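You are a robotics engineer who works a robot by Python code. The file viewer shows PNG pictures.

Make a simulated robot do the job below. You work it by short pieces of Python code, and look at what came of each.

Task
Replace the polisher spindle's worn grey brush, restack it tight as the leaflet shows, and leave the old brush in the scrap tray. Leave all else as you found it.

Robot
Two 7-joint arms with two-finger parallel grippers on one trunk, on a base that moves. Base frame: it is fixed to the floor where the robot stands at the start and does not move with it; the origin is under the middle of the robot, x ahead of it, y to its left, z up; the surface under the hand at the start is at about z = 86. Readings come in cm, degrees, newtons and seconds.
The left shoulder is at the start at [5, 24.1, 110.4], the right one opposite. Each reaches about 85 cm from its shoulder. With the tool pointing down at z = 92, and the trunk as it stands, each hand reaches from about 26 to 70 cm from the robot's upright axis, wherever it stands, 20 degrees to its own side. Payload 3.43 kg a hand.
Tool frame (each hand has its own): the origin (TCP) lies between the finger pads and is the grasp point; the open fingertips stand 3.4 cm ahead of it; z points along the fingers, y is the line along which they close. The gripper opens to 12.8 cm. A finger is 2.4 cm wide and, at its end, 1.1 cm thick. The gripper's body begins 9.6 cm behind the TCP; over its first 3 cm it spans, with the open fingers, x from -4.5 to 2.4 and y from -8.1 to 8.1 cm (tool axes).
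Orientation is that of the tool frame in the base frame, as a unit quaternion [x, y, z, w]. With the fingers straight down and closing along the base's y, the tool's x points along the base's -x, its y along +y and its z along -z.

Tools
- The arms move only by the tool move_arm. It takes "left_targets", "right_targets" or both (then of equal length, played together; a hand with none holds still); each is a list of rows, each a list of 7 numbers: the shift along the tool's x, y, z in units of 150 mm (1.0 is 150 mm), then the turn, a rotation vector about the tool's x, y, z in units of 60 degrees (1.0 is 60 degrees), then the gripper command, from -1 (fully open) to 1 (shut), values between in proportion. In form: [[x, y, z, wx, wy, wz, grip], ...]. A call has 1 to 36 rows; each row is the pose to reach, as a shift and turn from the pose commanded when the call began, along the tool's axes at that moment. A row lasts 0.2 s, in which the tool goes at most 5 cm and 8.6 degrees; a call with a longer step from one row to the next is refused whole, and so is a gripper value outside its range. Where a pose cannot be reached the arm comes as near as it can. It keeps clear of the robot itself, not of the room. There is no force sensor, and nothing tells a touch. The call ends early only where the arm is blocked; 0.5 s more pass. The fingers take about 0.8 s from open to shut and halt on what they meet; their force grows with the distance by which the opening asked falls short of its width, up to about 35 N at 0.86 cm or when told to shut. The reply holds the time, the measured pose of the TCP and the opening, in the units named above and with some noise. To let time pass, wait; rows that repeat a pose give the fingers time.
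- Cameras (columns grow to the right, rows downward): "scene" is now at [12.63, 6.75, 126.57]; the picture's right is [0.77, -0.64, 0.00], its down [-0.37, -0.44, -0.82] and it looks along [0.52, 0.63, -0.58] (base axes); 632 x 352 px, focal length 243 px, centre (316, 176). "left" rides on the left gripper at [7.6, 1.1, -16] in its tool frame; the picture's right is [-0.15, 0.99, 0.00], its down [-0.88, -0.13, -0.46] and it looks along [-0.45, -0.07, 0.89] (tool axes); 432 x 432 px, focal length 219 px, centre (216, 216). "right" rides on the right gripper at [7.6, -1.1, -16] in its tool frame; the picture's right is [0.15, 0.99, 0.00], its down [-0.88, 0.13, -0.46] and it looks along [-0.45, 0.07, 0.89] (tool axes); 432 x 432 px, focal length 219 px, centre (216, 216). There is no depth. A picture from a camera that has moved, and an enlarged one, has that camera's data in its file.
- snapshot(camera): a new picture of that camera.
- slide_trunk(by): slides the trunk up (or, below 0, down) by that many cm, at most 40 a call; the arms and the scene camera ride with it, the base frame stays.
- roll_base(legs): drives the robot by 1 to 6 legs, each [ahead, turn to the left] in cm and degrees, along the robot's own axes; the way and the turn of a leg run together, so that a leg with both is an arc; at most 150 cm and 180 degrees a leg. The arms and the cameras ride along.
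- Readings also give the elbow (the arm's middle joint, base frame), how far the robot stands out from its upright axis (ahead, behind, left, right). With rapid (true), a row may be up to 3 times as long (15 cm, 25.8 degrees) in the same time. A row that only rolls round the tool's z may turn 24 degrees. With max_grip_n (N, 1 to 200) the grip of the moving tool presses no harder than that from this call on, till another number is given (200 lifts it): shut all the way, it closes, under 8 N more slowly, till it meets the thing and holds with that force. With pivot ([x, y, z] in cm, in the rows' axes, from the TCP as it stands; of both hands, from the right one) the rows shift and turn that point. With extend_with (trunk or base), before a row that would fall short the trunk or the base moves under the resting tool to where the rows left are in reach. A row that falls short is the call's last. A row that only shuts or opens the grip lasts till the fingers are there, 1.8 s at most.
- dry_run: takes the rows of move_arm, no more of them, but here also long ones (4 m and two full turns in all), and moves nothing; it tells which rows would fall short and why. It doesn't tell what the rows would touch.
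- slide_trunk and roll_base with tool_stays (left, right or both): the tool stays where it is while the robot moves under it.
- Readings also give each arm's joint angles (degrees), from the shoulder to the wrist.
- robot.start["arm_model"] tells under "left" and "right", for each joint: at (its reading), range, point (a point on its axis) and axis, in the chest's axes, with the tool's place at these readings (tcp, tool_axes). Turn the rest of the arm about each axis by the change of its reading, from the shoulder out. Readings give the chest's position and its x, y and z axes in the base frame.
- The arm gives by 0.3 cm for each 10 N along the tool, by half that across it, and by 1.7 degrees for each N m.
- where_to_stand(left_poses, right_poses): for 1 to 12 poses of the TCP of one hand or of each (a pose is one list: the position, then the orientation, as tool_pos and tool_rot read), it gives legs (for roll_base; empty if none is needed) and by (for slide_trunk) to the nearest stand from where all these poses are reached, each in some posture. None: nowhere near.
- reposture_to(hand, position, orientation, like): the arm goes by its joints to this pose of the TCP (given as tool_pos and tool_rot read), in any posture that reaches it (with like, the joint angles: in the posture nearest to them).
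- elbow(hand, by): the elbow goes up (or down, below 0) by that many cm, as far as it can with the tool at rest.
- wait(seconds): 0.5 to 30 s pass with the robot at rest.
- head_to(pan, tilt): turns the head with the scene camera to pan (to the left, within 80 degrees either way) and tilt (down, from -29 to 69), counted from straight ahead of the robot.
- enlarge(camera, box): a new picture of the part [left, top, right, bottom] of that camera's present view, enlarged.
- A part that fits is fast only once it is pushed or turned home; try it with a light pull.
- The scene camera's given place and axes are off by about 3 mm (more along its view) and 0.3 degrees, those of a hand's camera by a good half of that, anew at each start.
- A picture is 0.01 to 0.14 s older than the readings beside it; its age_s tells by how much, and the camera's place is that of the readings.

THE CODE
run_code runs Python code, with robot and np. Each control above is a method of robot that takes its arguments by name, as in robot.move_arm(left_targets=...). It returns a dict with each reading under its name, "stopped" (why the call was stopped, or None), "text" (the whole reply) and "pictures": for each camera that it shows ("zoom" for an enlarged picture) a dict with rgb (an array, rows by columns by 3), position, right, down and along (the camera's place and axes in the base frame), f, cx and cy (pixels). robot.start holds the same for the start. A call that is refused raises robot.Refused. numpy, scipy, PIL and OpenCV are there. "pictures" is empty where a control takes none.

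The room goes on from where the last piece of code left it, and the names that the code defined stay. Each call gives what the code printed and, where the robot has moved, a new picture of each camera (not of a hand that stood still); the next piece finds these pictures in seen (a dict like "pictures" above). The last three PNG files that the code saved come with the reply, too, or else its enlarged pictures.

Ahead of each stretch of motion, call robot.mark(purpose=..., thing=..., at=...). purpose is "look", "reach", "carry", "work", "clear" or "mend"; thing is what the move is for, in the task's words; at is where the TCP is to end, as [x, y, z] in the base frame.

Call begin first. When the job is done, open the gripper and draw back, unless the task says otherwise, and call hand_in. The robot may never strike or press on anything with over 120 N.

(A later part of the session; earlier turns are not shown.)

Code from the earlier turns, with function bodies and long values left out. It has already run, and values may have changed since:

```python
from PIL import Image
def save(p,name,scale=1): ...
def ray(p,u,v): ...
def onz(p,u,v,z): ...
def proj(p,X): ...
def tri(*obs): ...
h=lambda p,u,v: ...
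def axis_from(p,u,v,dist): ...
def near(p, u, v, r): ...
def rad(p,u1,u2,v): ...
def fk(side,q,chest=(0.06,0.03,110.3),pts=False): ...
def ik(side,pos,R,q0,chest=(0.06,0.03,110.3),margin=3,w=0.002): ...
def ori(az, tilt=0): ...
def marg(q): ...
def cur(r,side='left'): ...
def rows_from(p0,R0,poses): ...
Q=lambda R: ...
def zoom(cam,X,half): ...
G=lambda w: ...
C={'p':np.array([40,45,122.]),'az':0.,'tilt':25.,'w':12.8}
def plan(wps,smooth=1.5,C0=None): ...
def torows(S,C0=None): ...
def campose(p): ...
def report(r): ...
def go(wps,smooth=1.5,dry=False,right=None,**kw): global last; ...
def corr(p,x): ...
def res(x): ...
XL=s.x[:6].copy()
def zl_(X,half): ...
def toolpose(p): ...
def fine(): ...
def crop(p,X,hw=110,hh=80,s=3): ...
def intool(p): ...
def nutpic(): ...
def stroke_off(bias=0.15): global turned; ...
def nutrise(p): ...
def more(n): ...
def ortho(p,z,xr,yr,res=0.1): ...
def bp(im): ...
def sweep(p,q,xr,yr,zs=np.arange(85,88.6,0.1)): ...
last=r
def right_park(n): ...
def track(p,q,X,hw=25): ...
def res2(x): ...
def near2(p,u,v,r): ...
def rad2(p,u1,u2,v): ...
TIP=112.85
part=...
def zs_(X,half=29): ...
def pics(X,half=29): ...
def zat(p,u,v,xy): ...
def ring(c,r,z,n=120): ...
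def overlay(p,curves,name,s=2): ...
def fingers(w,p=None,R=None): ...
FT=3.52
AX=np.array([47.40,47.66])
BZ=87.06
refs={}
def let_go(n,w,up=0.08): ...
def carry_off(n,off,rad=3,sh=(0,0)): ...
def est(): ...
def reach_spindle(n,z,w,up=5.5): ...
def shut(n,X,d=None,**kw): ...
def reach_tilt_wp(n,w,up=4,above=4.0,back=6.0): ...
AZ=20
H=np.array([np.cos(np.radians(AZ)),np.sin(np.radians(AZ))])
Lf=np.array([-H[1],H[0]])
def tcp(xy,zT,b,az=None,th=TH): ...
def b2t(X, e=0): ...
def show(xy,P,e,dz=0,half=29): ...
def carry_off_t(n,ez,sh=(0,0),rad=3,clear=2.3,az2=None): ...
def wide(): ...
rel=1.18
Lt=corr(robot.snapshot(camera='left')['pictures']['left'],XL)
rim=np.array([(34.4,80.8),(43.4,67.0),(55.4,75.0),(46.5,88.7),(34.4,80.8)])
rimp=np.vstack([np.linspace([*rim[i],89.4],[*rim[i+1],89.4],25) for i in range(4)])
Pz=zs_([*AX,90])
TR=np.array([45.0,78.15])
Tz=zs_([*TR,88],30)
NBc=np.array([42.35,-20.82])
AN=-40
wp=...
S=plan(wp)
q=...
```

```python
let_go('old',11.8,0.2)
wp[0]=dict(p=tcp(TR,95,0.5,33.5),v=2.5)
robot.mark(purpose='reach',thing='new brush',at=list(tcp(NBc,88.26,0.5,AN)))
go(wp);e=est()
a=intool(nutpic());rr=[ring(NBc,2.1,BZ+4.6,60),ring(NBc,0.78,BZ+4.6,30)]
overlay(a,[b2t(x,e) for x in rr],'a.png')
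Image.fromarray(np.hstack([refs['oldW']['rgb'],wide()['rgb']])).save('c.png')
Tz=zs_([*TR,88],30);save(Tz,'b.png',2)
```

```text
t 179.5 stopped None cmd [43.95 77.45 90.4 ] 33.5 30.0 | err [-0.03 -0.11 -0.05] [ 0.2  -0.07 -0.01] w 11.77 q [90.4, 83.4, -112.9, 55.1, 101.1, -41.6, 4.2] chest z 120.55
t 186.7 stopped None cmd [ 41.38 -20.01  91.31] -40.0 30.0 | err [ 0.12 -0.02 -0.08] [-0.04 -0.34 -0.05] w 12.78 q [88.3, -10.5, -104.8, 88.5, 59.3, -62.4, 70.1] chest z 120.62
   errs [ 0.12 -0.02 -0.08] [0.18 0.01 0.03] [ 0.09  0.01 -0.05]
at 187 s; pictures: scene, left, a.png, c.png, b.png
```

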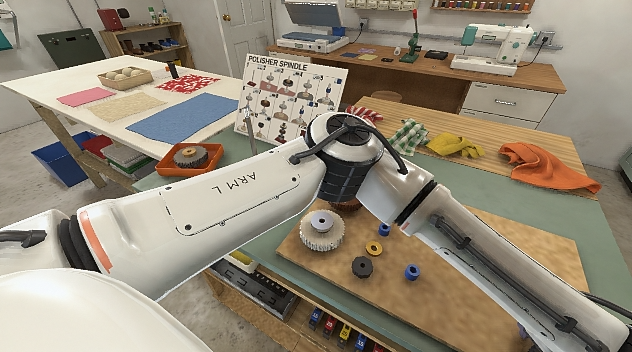

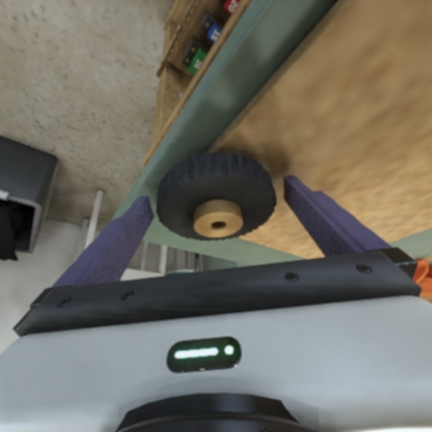

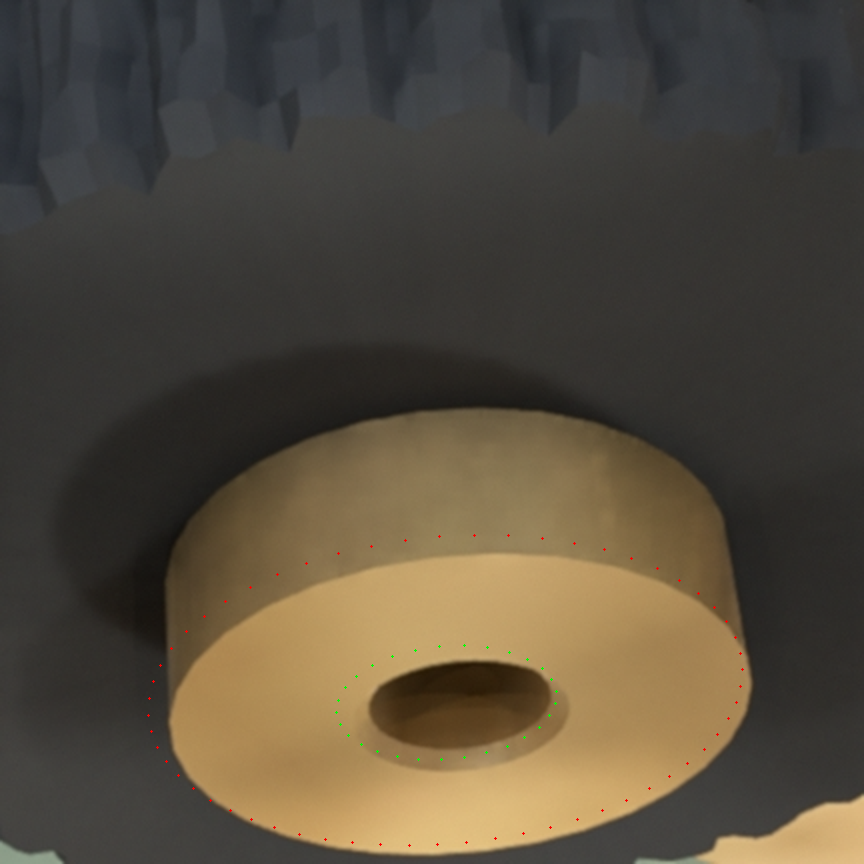

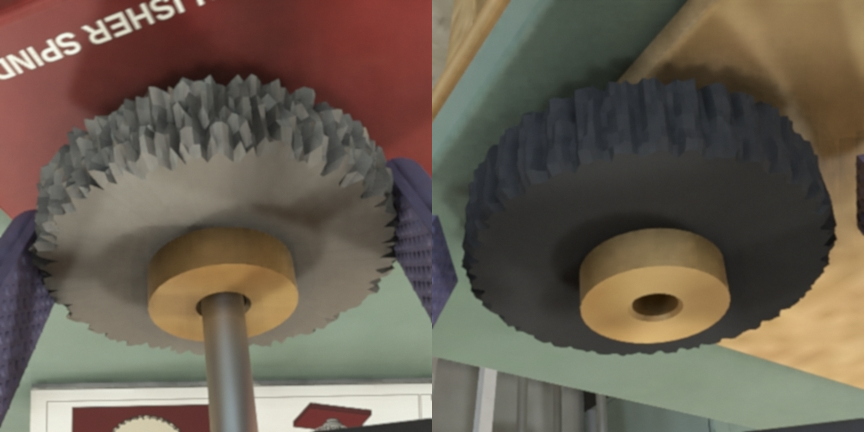

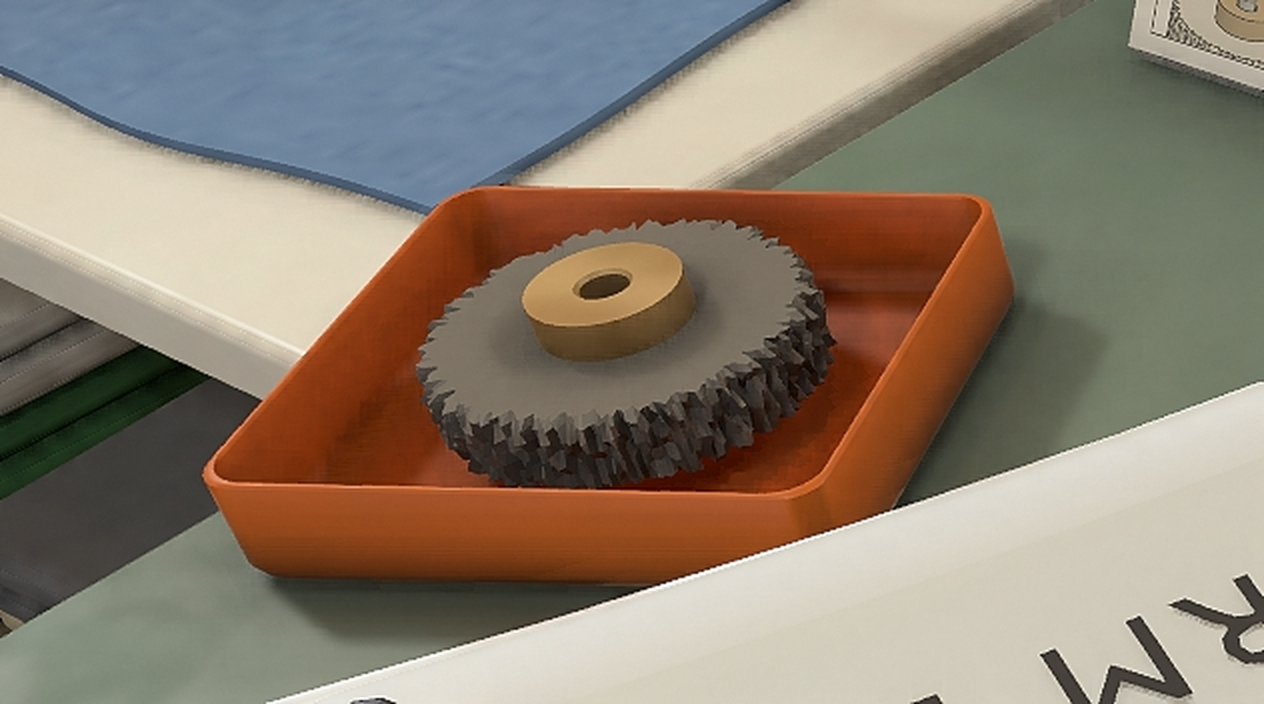

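```python
r=go([dict(w=0,n=1)],smooth=0,max_grip_n=30);e=est();refs['new0']=intool(nutpic())
assert 10<last['left_grip_width']<11
rel=88.26+e[2]-BZ;part['new']['rel']=rel;print(rel)
def hover_show(n,e,gap,axc=None):
    # overlays: where the part would be if it hung on the axis, and where the spindle would be if it were under the part
    P=part[n];zt=TIP+gap+P['top']-P['bot']+e[2];r0=min(P['d']/2,2.6) if P['d']<6 else 2.1
    axc=AX if axc is None else axc
    b=zs_([*AX,TIP+0.5],29)
    def shaft(c,dirn,z0,z1,r_): return np.vstack([np.linspace([*(c+s*r_*dirn),z0],[*(c+s*r_*dirn),z1],30) for s in (-1,1)])
    v=AX-b['position'][:2];v/=np.linalg.norm(v);nv=np.array([-v[1],v[0]])
    overlay(b,[ring(AX,r0,zt,60),ring(AX,0.78,zt,30),shaft(AX,nv,104,110.7,0.6)],'b.png')
    a=intool(robot.enlarge(camera='left',box=[146,96,286,236] if C['tilt']>1 else [166,140,266,240])['pictures']['zoom'])
    hz=np.radians(C['az']);lf=np.array([-np.sin(hz),np.cos(hz)])
    overlay(a,[b2t(x,[0,0,e[2]]) for x in (ring(axc,r0,zt,60),ring(axc,0.78,zt,30),shaft(axc,lf,92,110.7,0.6),ring(axc,0.42,TIP,24))],'a.png',3)
    return a,b
robot.mark(purpose='carry',thing='new brush',at=list(tcp(AX,89.75+rel,0.5)))
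zh=TIP+rel+0.6
go([dict(p=tcp(NBc,92,0.5,AN),v=2),dict(p=tcp(NBc+[1,5],99,0.5,AN)),dict(p=tcp((46.5,25),zh-1,0.5,8),az=8),dict(p=tcp(AX-[0.3,10],zh+1.8,0.5),az=AZ),dict(p=tcp(AX,zh+1.8,0.5),v=3),dict(p=tcp(AX,zh,0.5),v=0.7)]);e=est()
a,b=hover_show('new',e,0.6)
```

```text
t 188.2 stopped None cmd [ 41.38 -20.01  91.31] -40.0 30.0 | err [ 0.1   0.   -0.08] [-0.08 -0.2  -0.19] w 10.19 q [88.3, -10.4, -104.8, 88.6, 59.3, -62.4, 70.1] chest z 120.62
   errs [ 0.1   0.   -0.08] [0.16 0.02 0.03] [ 0.09  0.07 -0.05]
1.1674255679922112
t 193.5 stopped None cmd [ 46.22  47.23 117.67] 20.0 30.0 | err [-0.01  0.07 -0.06] [-0.06 -0.14 -0.11] w 10.18 q [117.1, 80.8, -86.1, 106.4, 81.5, -96.5, 42.4] chest z 120.42
   errs [-0.01  0.07 -0.06] [-0.02  0.08  0.03] [-0.06  0.05  0.1 ]
at 193 s; pictures: scene, left, b.png, a.png
```

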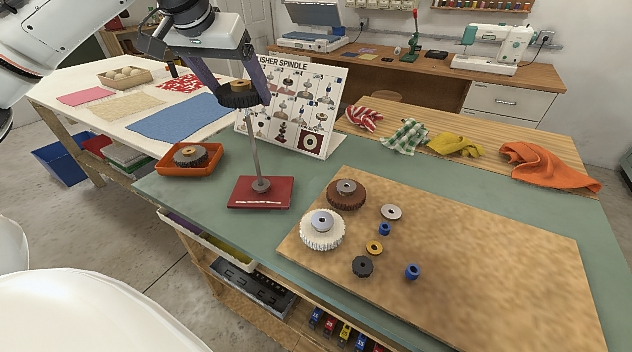

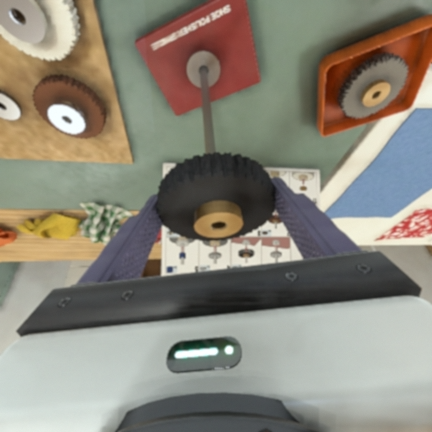

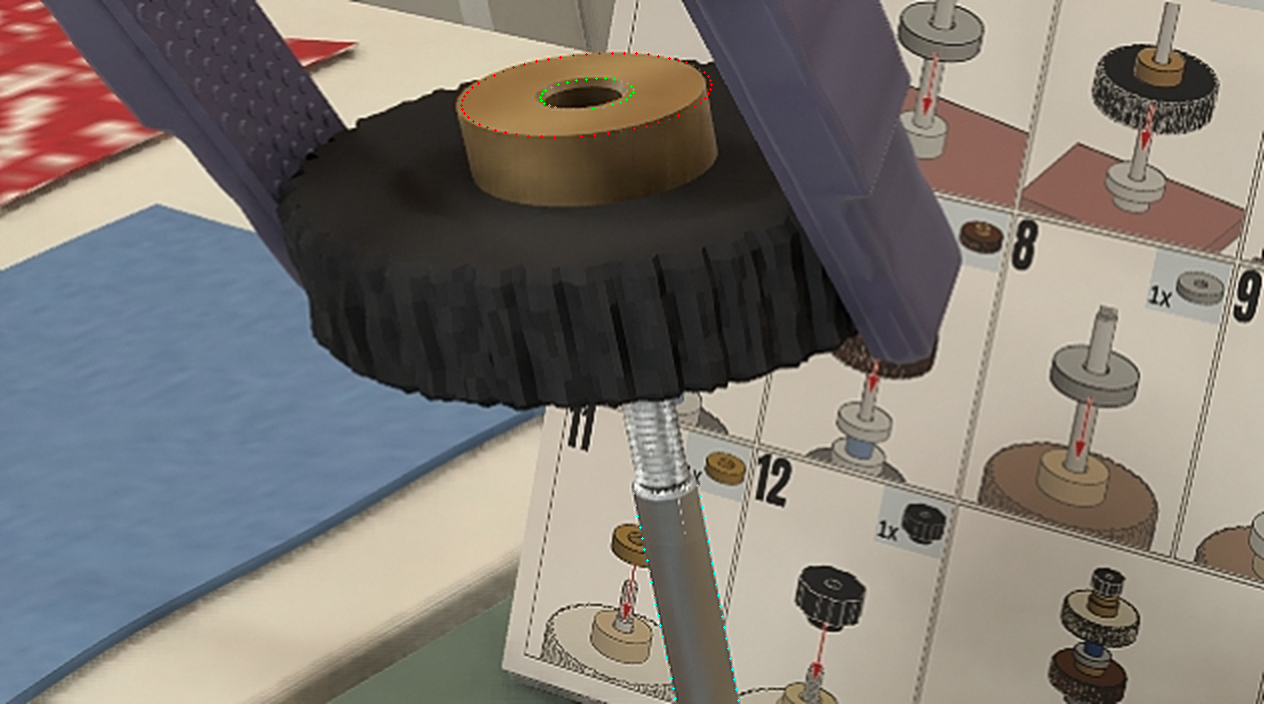

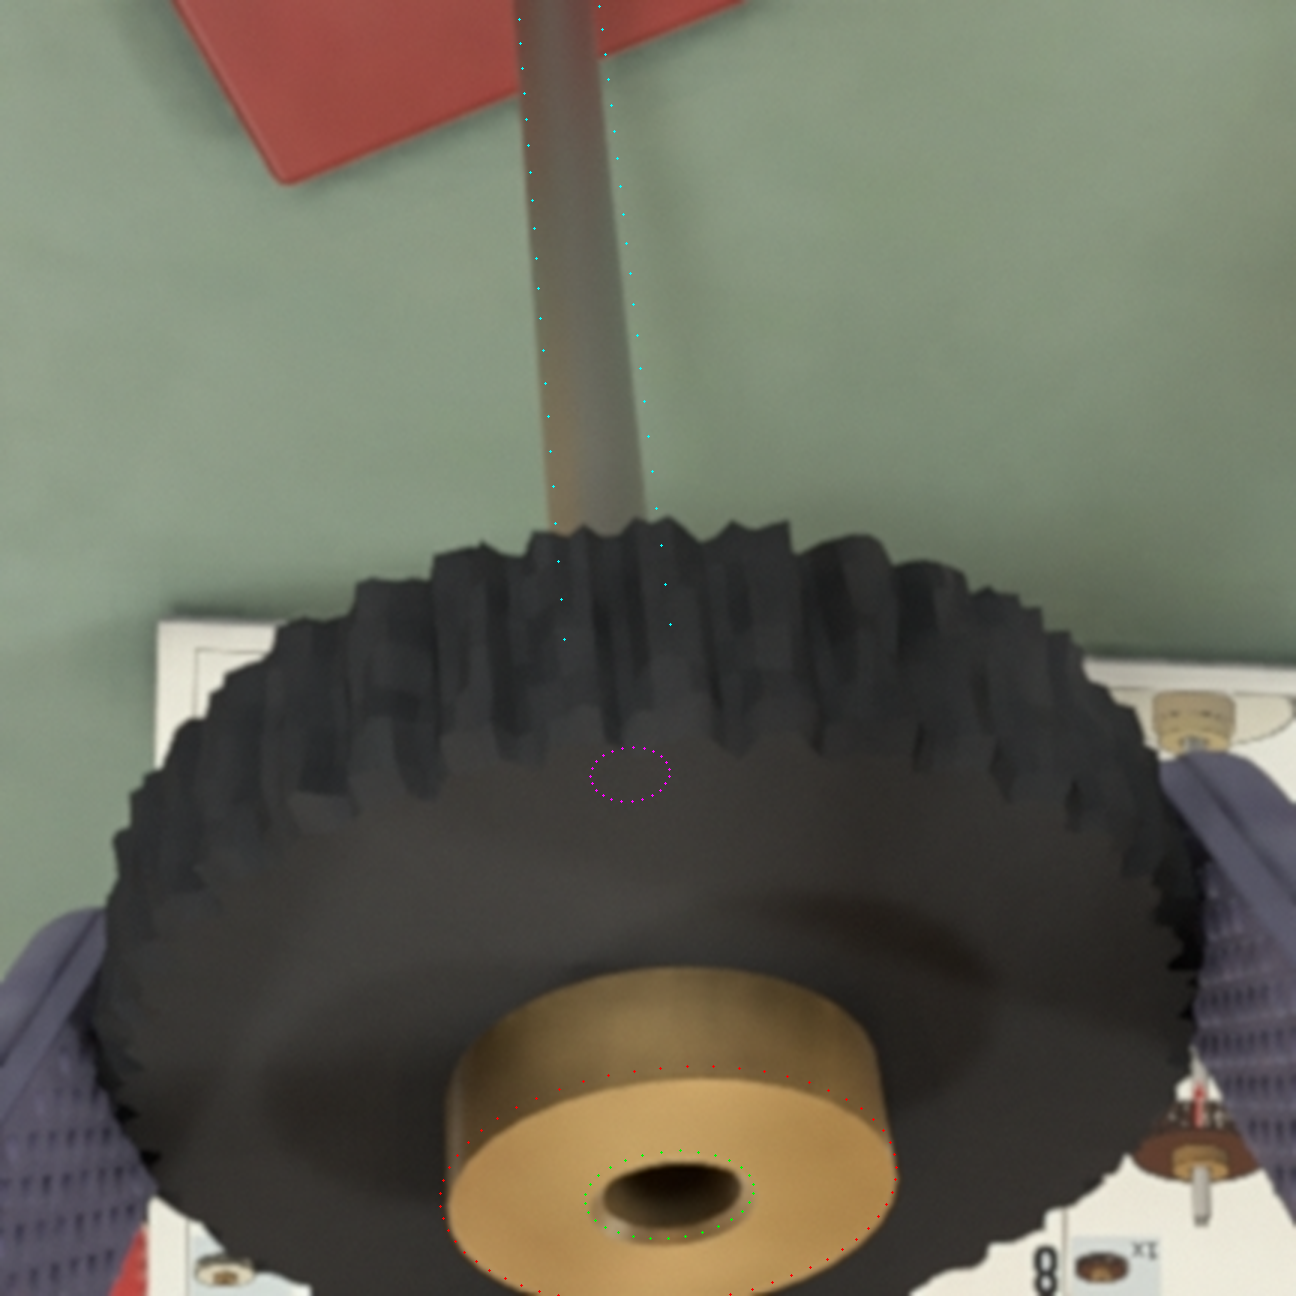

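```python
def start_on(n,corr_xy,depth=1.5):
    # from the hover (0.6 over the tip) to 0.9 past it
    go([dict(d=[*corr_xy,-0.3],n=1),dict(d=[0,0,-(depth-0.3)],v=0.4)],smooth=1);return est()
e=start_on('new',-0.07*Lf-0.03*H)
a,b=hover_show('new',e*0,-0.9)
```

```text
t 194.7 stopped None cmd [ 46.21  47.15 116.17] 20.0 30.0 | err [ 0.01  0.09 -0.09] [-0.19 -0.05 -0.13] w 10.18 q [115.4, 82.0, -86.8, 108.0, 80.8, -94.3, 43.1] chest z 120.42
   errs [ 0.01  0.09 -0.09] [0.05 0.03 0.01] [0.01 0.02 0.04]
at 195 s; pictures: scene, left, b.png, a.png
```

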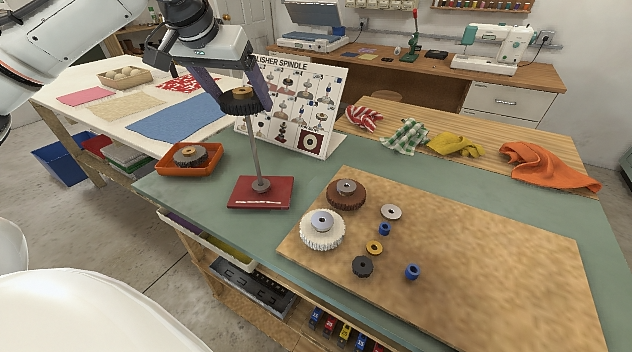

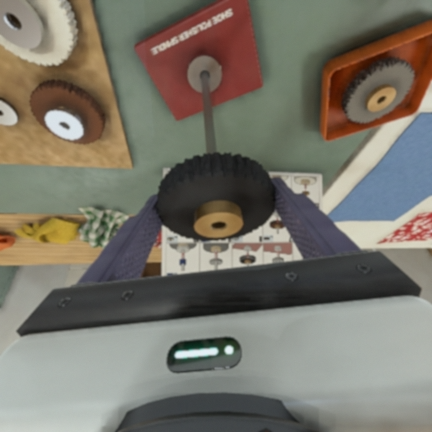

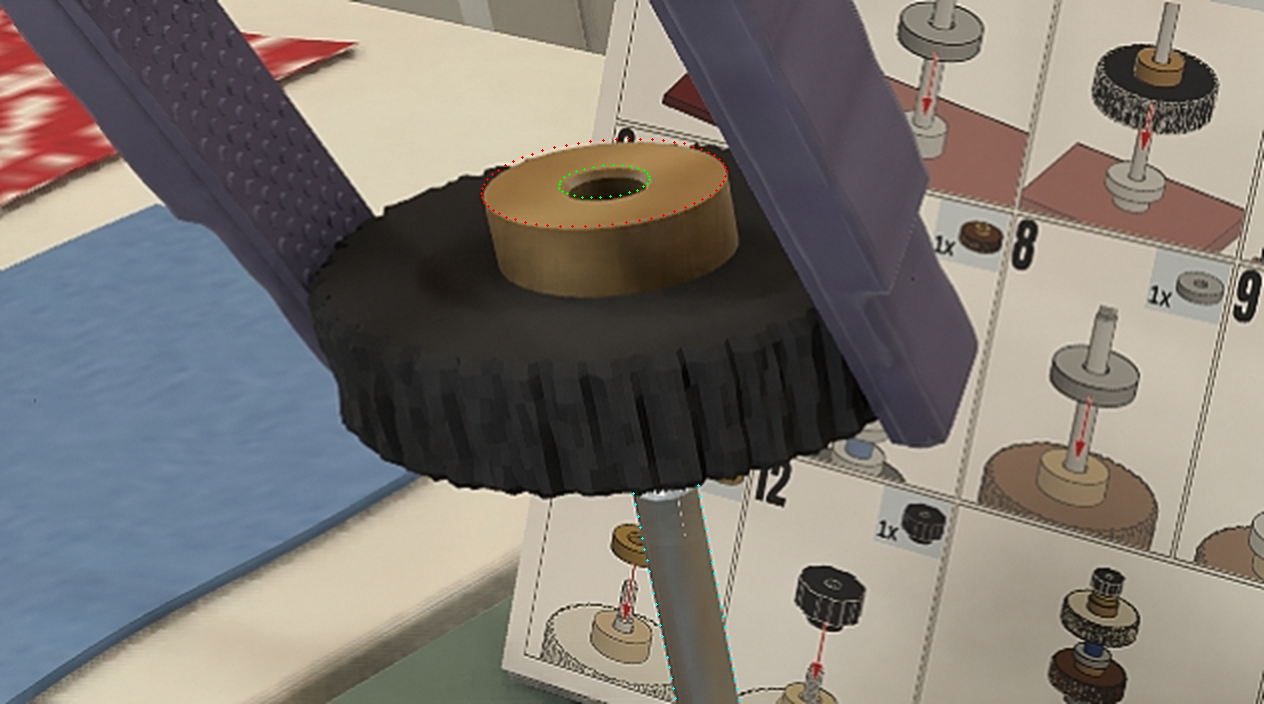

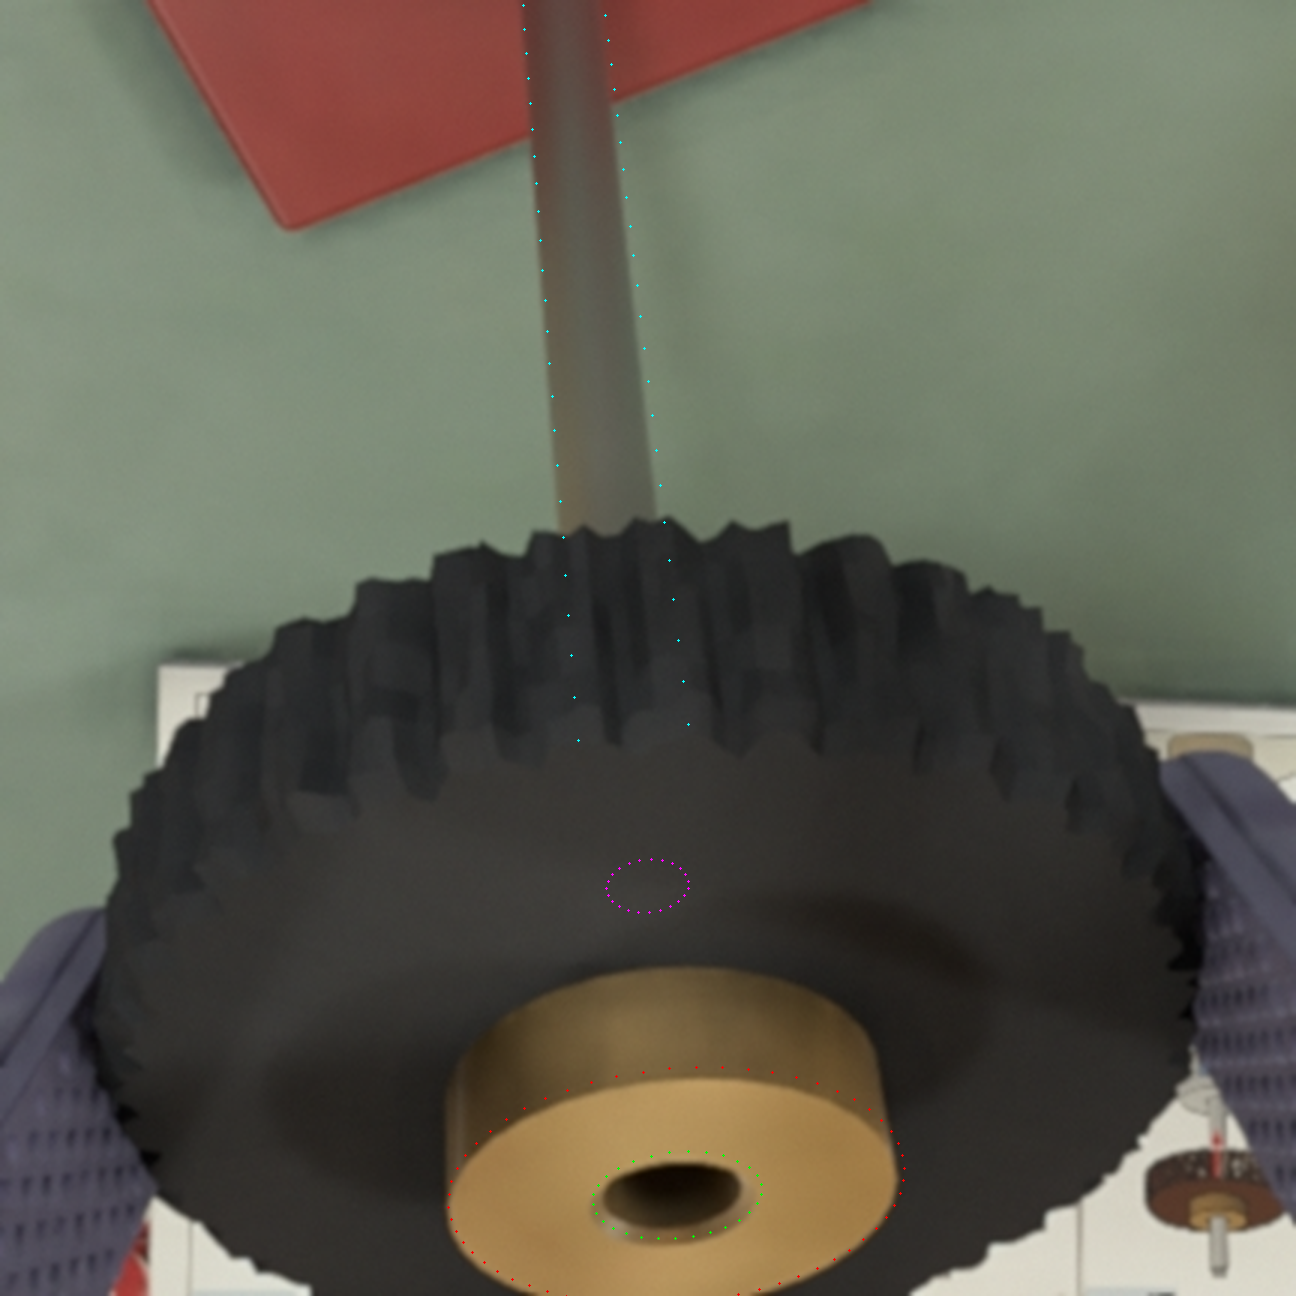

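```python
def run_down(n,zend,over=0.1):
    p=C['p'].copy();L=p[2]-zend
    wp=[]
    if L>4: wp+=[dict(d=[0,0,-2.0],v=0.6),dict(p=[p[0],p[1],zend+1.0],v=1.4)]
    wp+=[dict(p=[p[0],p[1],zend-over],v=0.5)]
    go(wp);return est()
e=run_down('new',tcp(AX,89.75+rel,0.5)[2])
a,b=show(AX,part['new'],e)
Image.fromarray(np.hstack([refs['old0']['rgb'],a['rgb']])).resize((1728,864),Image.LANCZOS).save('a.png')
```

```text
t 199.2 stopped None cmd [46.21 47.15 93.87] 20.0 30.0 | err [-0.21  0.12  0.18] [-0.09 -0.15  0.  ] w 10.18 q [89.3, 88.2, -100.8, 115.2, 59.9, -60.5, 56.2] chest z 120.42
   errs [-0.21  0.12  0.18] [-0.15  0.22  0.06] [-0.01  0.08  0.18]
at 199 s; pictures: scene, left, b.png, a.png
```

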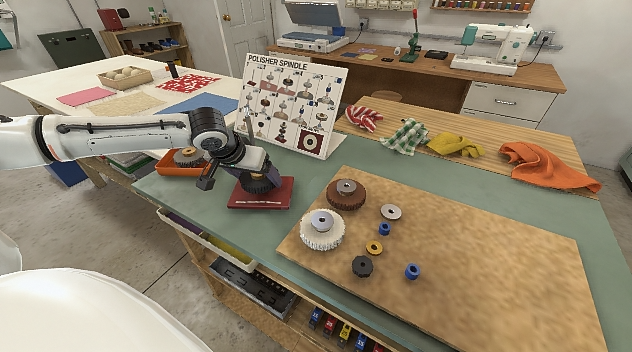

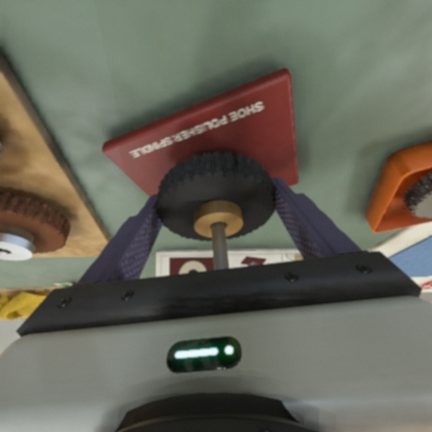

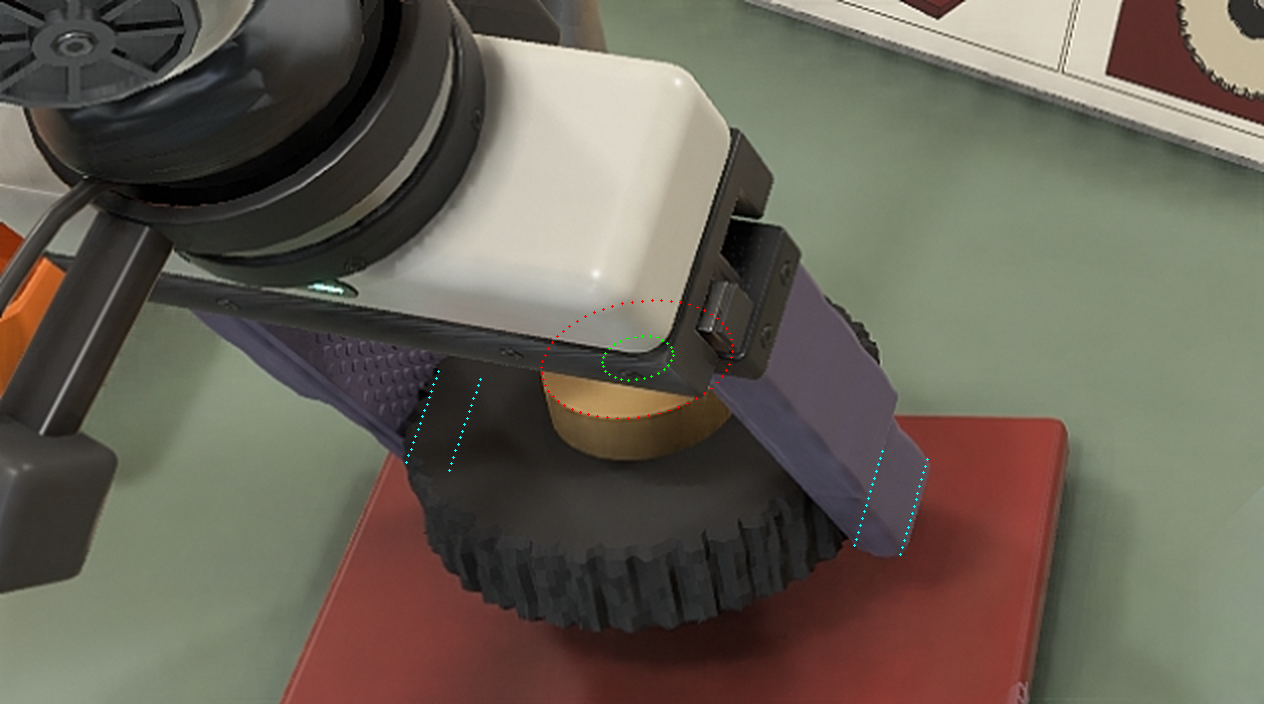

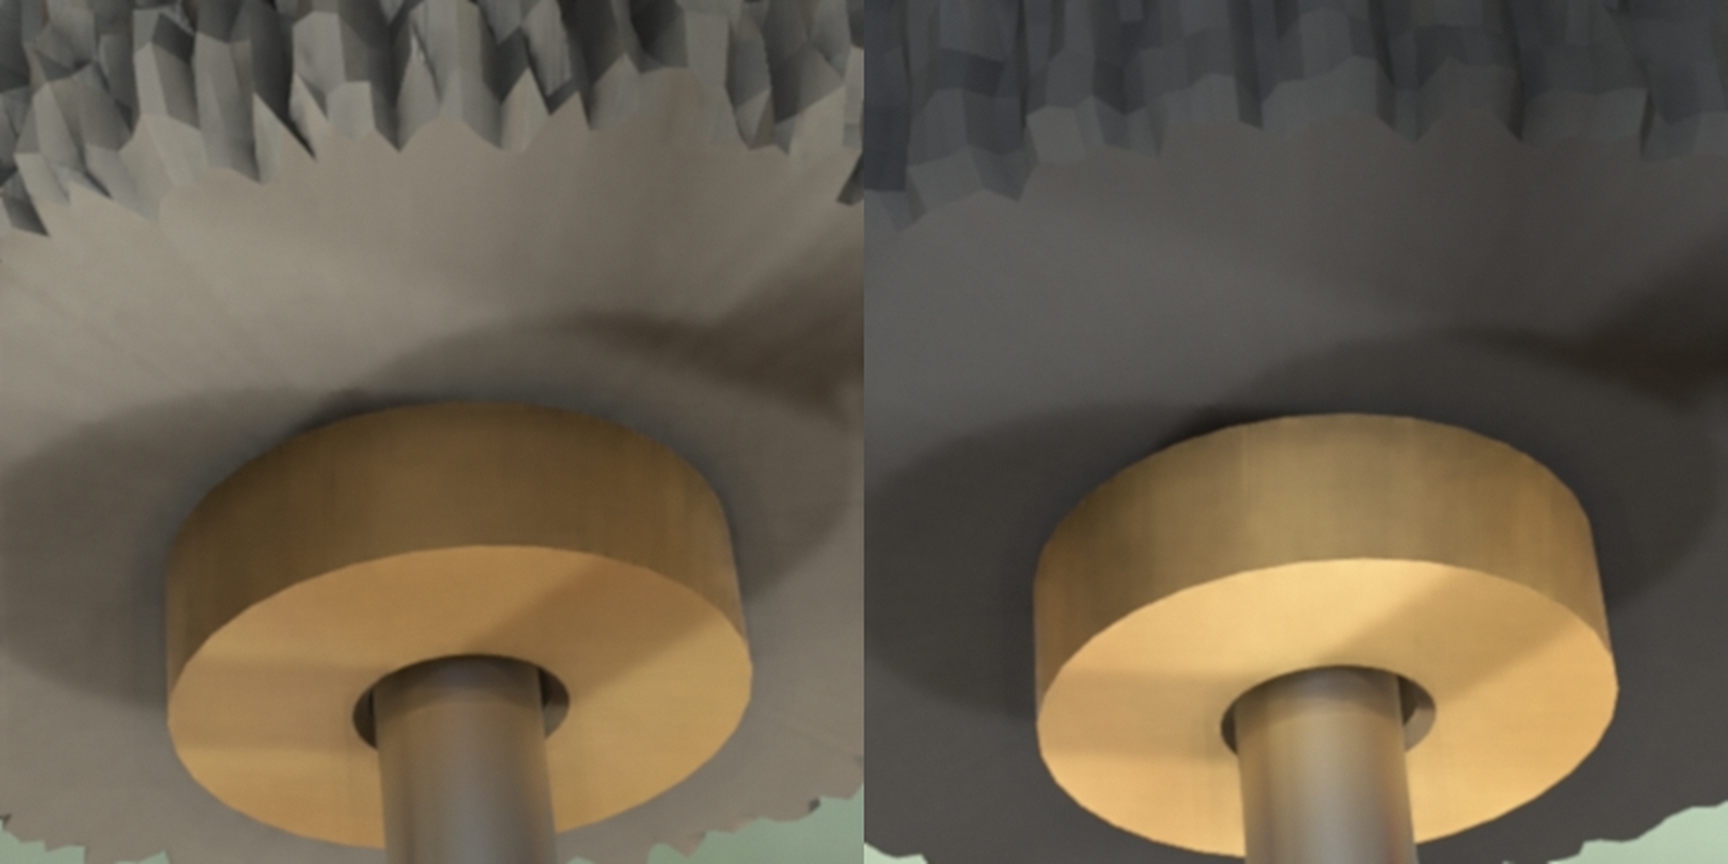

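```python
def leave_tilt_wp(zT,b,above=4.0,back=6.0):
    return [dict(p=tcp(AX,zT+1.8,b),v=1.5),dict(p=tcp(AX-H*(back-2),zT+above-0.5,b),v=2.5),dict(p=tcp(AX-H*(back+0.5)-Lf*0.3,zT+above+0.5,b),v=2.5),dict(p=tcp(AX-H*(back+1)-Lf*7,zT+above+2.0,b),v=3.5)]
def pick_wp(n,w,dz=0.08,up=4.5):
    s=part[n]['set'];p=s['p']+[0,0,dz]
    robot.mark(purpose='reach',thing=part[n]['name'],at=list(p))
    return [dict(p=p+[0,0,up],az=s['az'],tilt=s['tilt'],w=w),dict(p=p+[0,0,1.8],v=2.2),dict(p=p,v=0.8)]
def cmp(n):
    a=intool(nutpic());Image.fromarray(np.hstack([refs[n]['rgb'],a['rgb']])).resize((1728,864),Image.LANCZOS).save('a.png');return a
let_go('new',12.8,0.1)
go(leave_tilt_wp(90.95,0.5,above=5.0)+pick_wp('w4',7.4,dz=0.1));e=est();a=cmp('w4')
```

```text
t 200.3 stopped None cmd [46.21 47.15 93.97] 20.0 30.0 | err [-0.03  0.04 -0.02] [ 0.13 -0.11  0.06] w 12.78 q [89.3, 88.1, -100.8, 115.3, 59.8, -60.7, 56.4] chest z 120.42
t 203.6 stopped None cmd [43.16 24.6  94.7 ] 10.0 30.0 | err [ 0.03 -0.01  0.07] [ 0.06 -0.02 -0.01] w 7.39 q [87.5, 61.8, -99.7, 134.6, 50.4, -80.3, 88.1] chest z 120.48
   errs [ 0.03 -0.01  0.07] [ 0.17  0.32 -0.01] [0.14 0.1  0.01]
at 204 s; pictures: scene, left, a.png
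```

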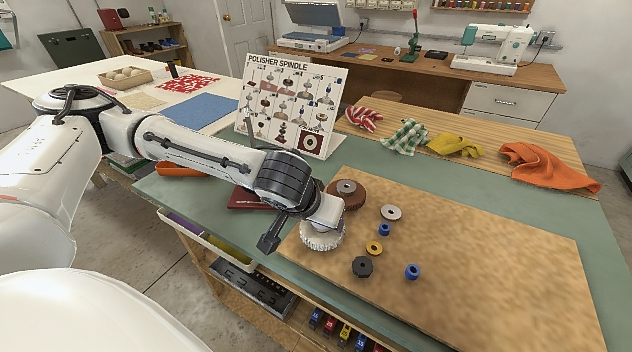

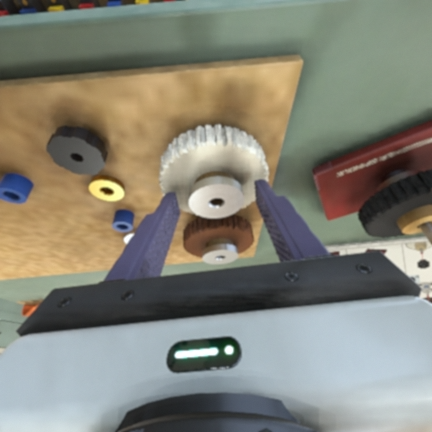

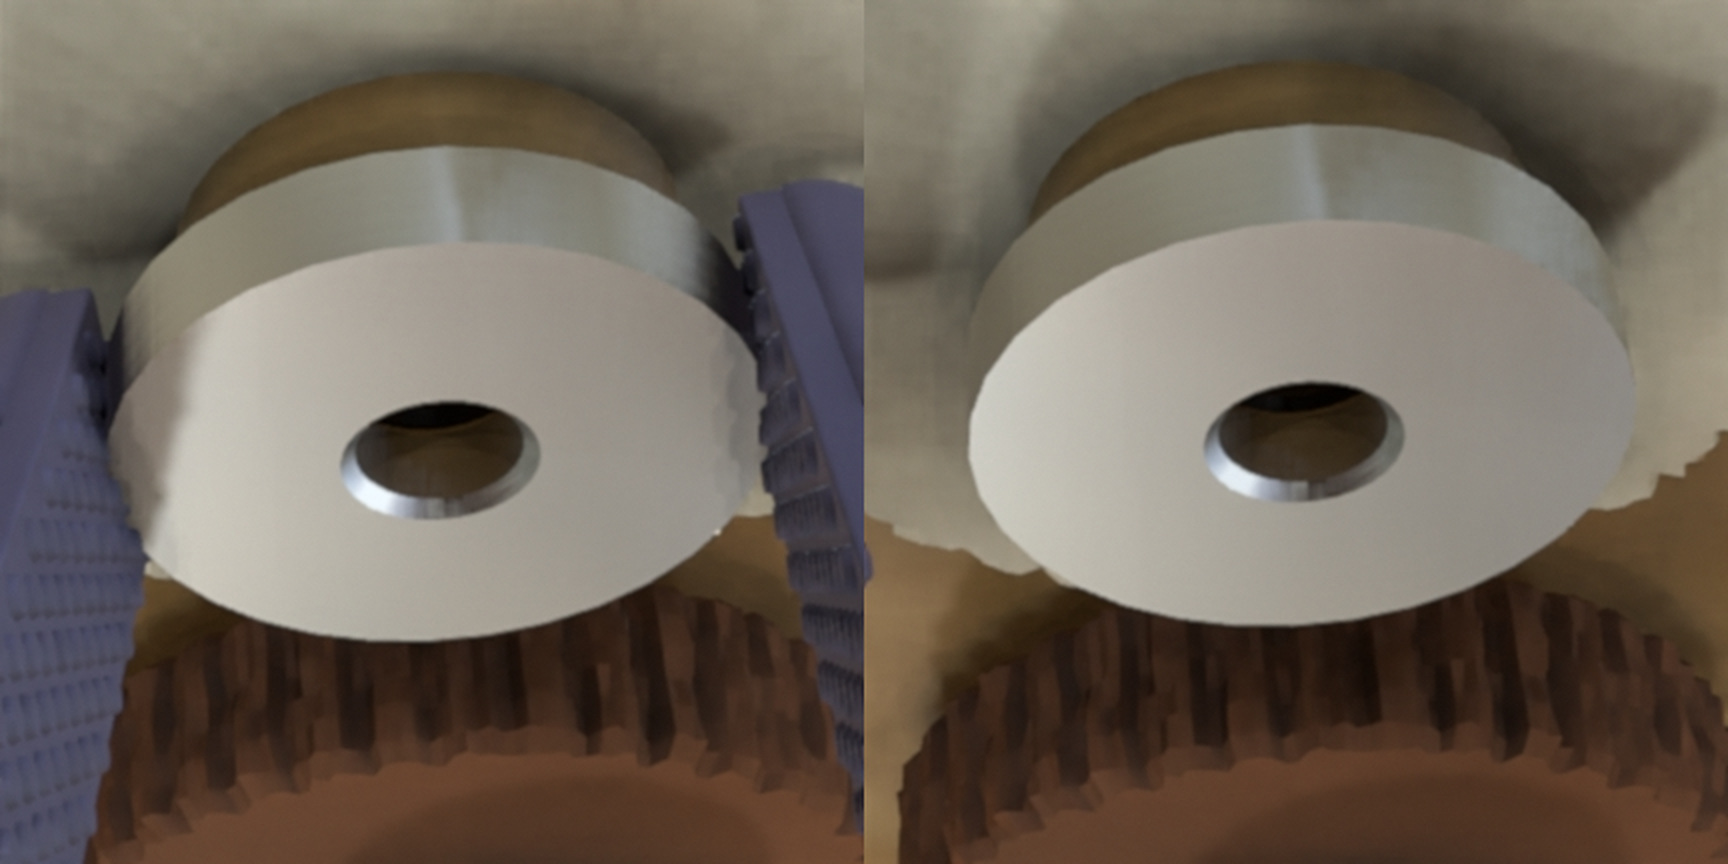

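```python
def inhand(a,u,v,ztop,ez):
    # (ahead, left) of the part's axis from the TCP, and TCP height over the part's top
    R=ori(C['az'],C['tilt']);o,d=ray(a,u/2,(v-(6 if C['tilt']>1 else 0))/2);o=R@o;d=R@d
    dz=ztop-(C['p'][2]+ez);X=o+d*(dz-o[2])/d[2];hz=np.radians(C['az'])
    return np.array([X[0]*np.cos(hz)+X[1]*np.sin(hz),-X[0]*np.sin(hz)+X[1]*np.cos(hz)]),-dz
def over_tip(n,o,hz,az,gap=0.6,rad=3,up=5.0):
    P=part[n];hh=np.array([np.cos(np.radians(az)),np.sin(np.radians(az))]);ll=np.array([-hh[1],hh[0]])
    xy=AX-o[0]*hh-o[1]*ll;off=hz+P['top']-P['bot'];zh=TIP+gap+off;P['zend']=P['bot']+off
    robot.mark(purpose='carry',thing=P['name'],at=[*xy,P['zend']])
    d=C['p'][:2]-xy;d/=np.linalg.norm(d)
    go([dict(d=[0,0,1.2],v=1.2),dict(d=[0,0,up-1.2],v=3),dict(p=[*(xy+d*(rad+7.5)),zh+1.6],az=az),dict(p=[*xy,zh+1.6],v=3),dict(p=[*xy,zh],v=0.7)]);e=est()
    return hover_show(n,e,gap),e
r=go([dict(w=0,n=1)],smooth=0,max_grip_n=25);e=est();a=cmp('w4')
assert 4.8<last['left_grip_width']<5.3
o,hz=inhand(a,440.5,442,BZ+4.6+0.9,e[2]);print(o,hz,'nominal',FT*0.5-0.2)
_,e=over_tip('w4',o,hz,AZ,up=3)
```

```text
t 204.6 stopped None cmd [43.16 24.6  94.7 ] 10.0 30.0 | err [ 0.02 -0.01  0.06] [ 0.21  0.13 -0.2 ] w 4.97 q [87.4, 61.8, -99.7, 134.6, 50.3, -80.2, 88.1] chest z 120.48
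   errs [ 0.02 -0.01  0.06] [ 0.17  0.31 -0.02] [ 0.14  0.07 -0.03]
[1.39 0.04] 2.1424829332472086 nominal 1.56
t 207.9 stopped None cmd [ 46.11  47.15 116.49] 20.0 30.0 | err [ 0.15  0.18 -0.  ] [ 0.08 -0.01  0.17] w 4.96 q [108.4, 81.5, -78.9, 107.7, 79.9, -96.0, 43.0] chest z 120.5
   errs [ 0.15  0.18 -0.  ] [0.07 0.17 0.05] [ 0.09  0.09 -0.08]
at 208 s; pictures: scene, left, b.png, a.png
```

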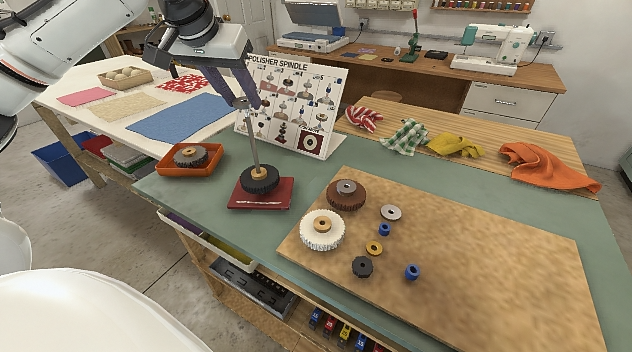

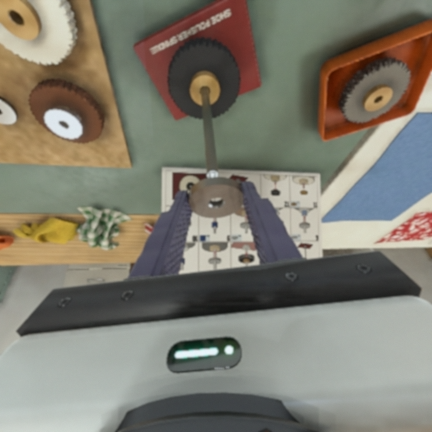

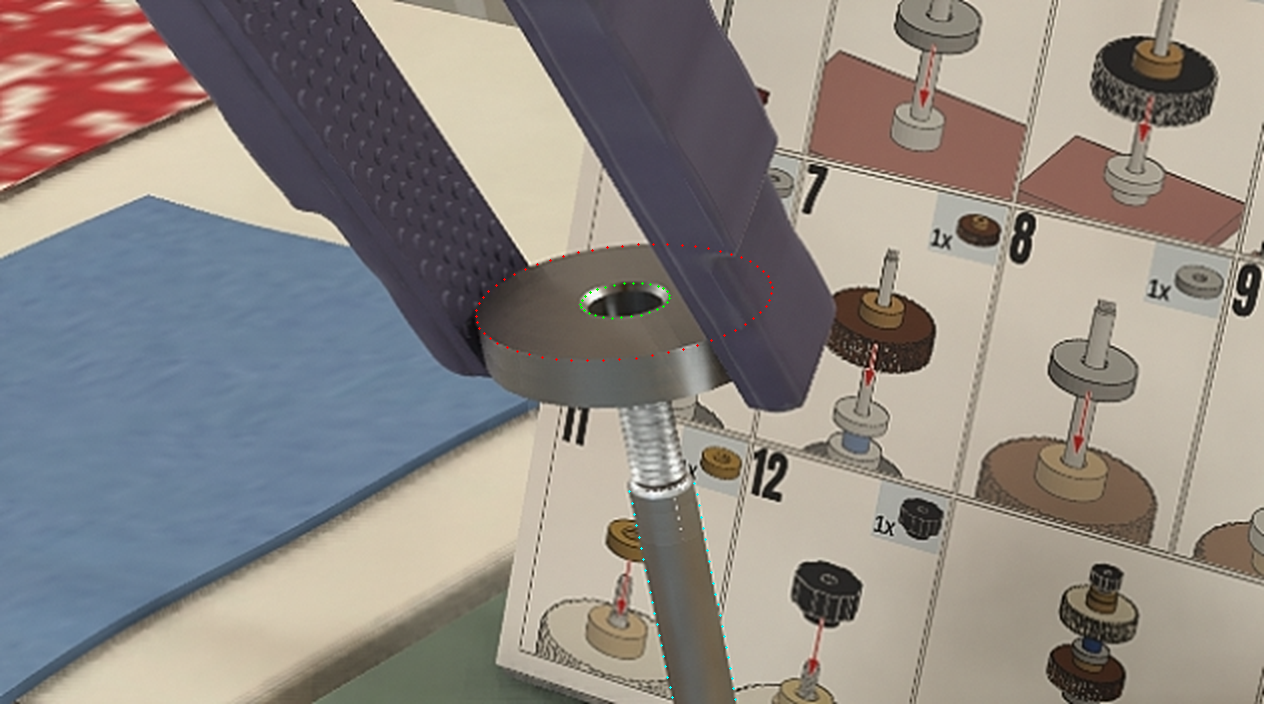

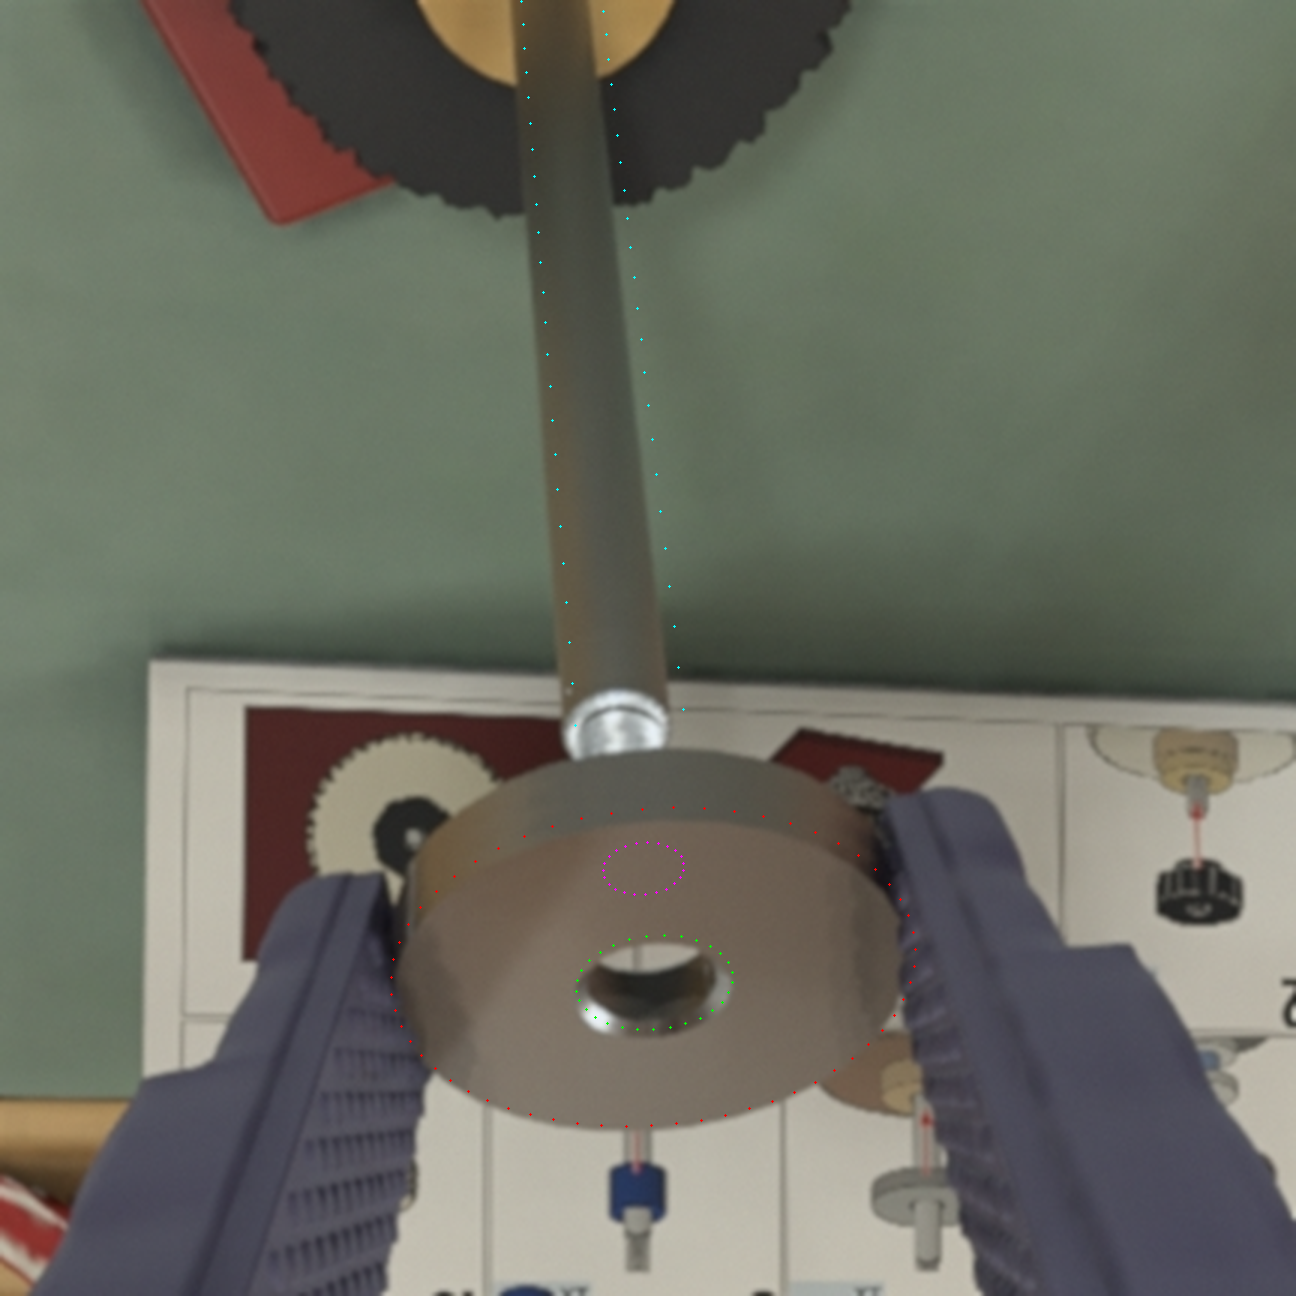

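```python
cx=-0.13*H-0.12*Lf
e=start_on('w4',cx);a,b=hover_show('w4',e*0,-0.9)
```

```text
t 209.2 stopped None cmd [ 46.03  46.99 114.99] 20.0 30.0 | err [ 0.07  0.01 -0.  ] [ 0.05 -0.01  0.28] w 4.96 q [106.8, 82.8, -79.5, 109.6, 79.3, -94.0, 44.0] chest z 120.5
   errs [ 0.07  0.01 -0.  ] [0.13 0.18 0.08] [0.03 0.07 0.02]
at 209 s; pictures: scene, left, b.png, a.png
```

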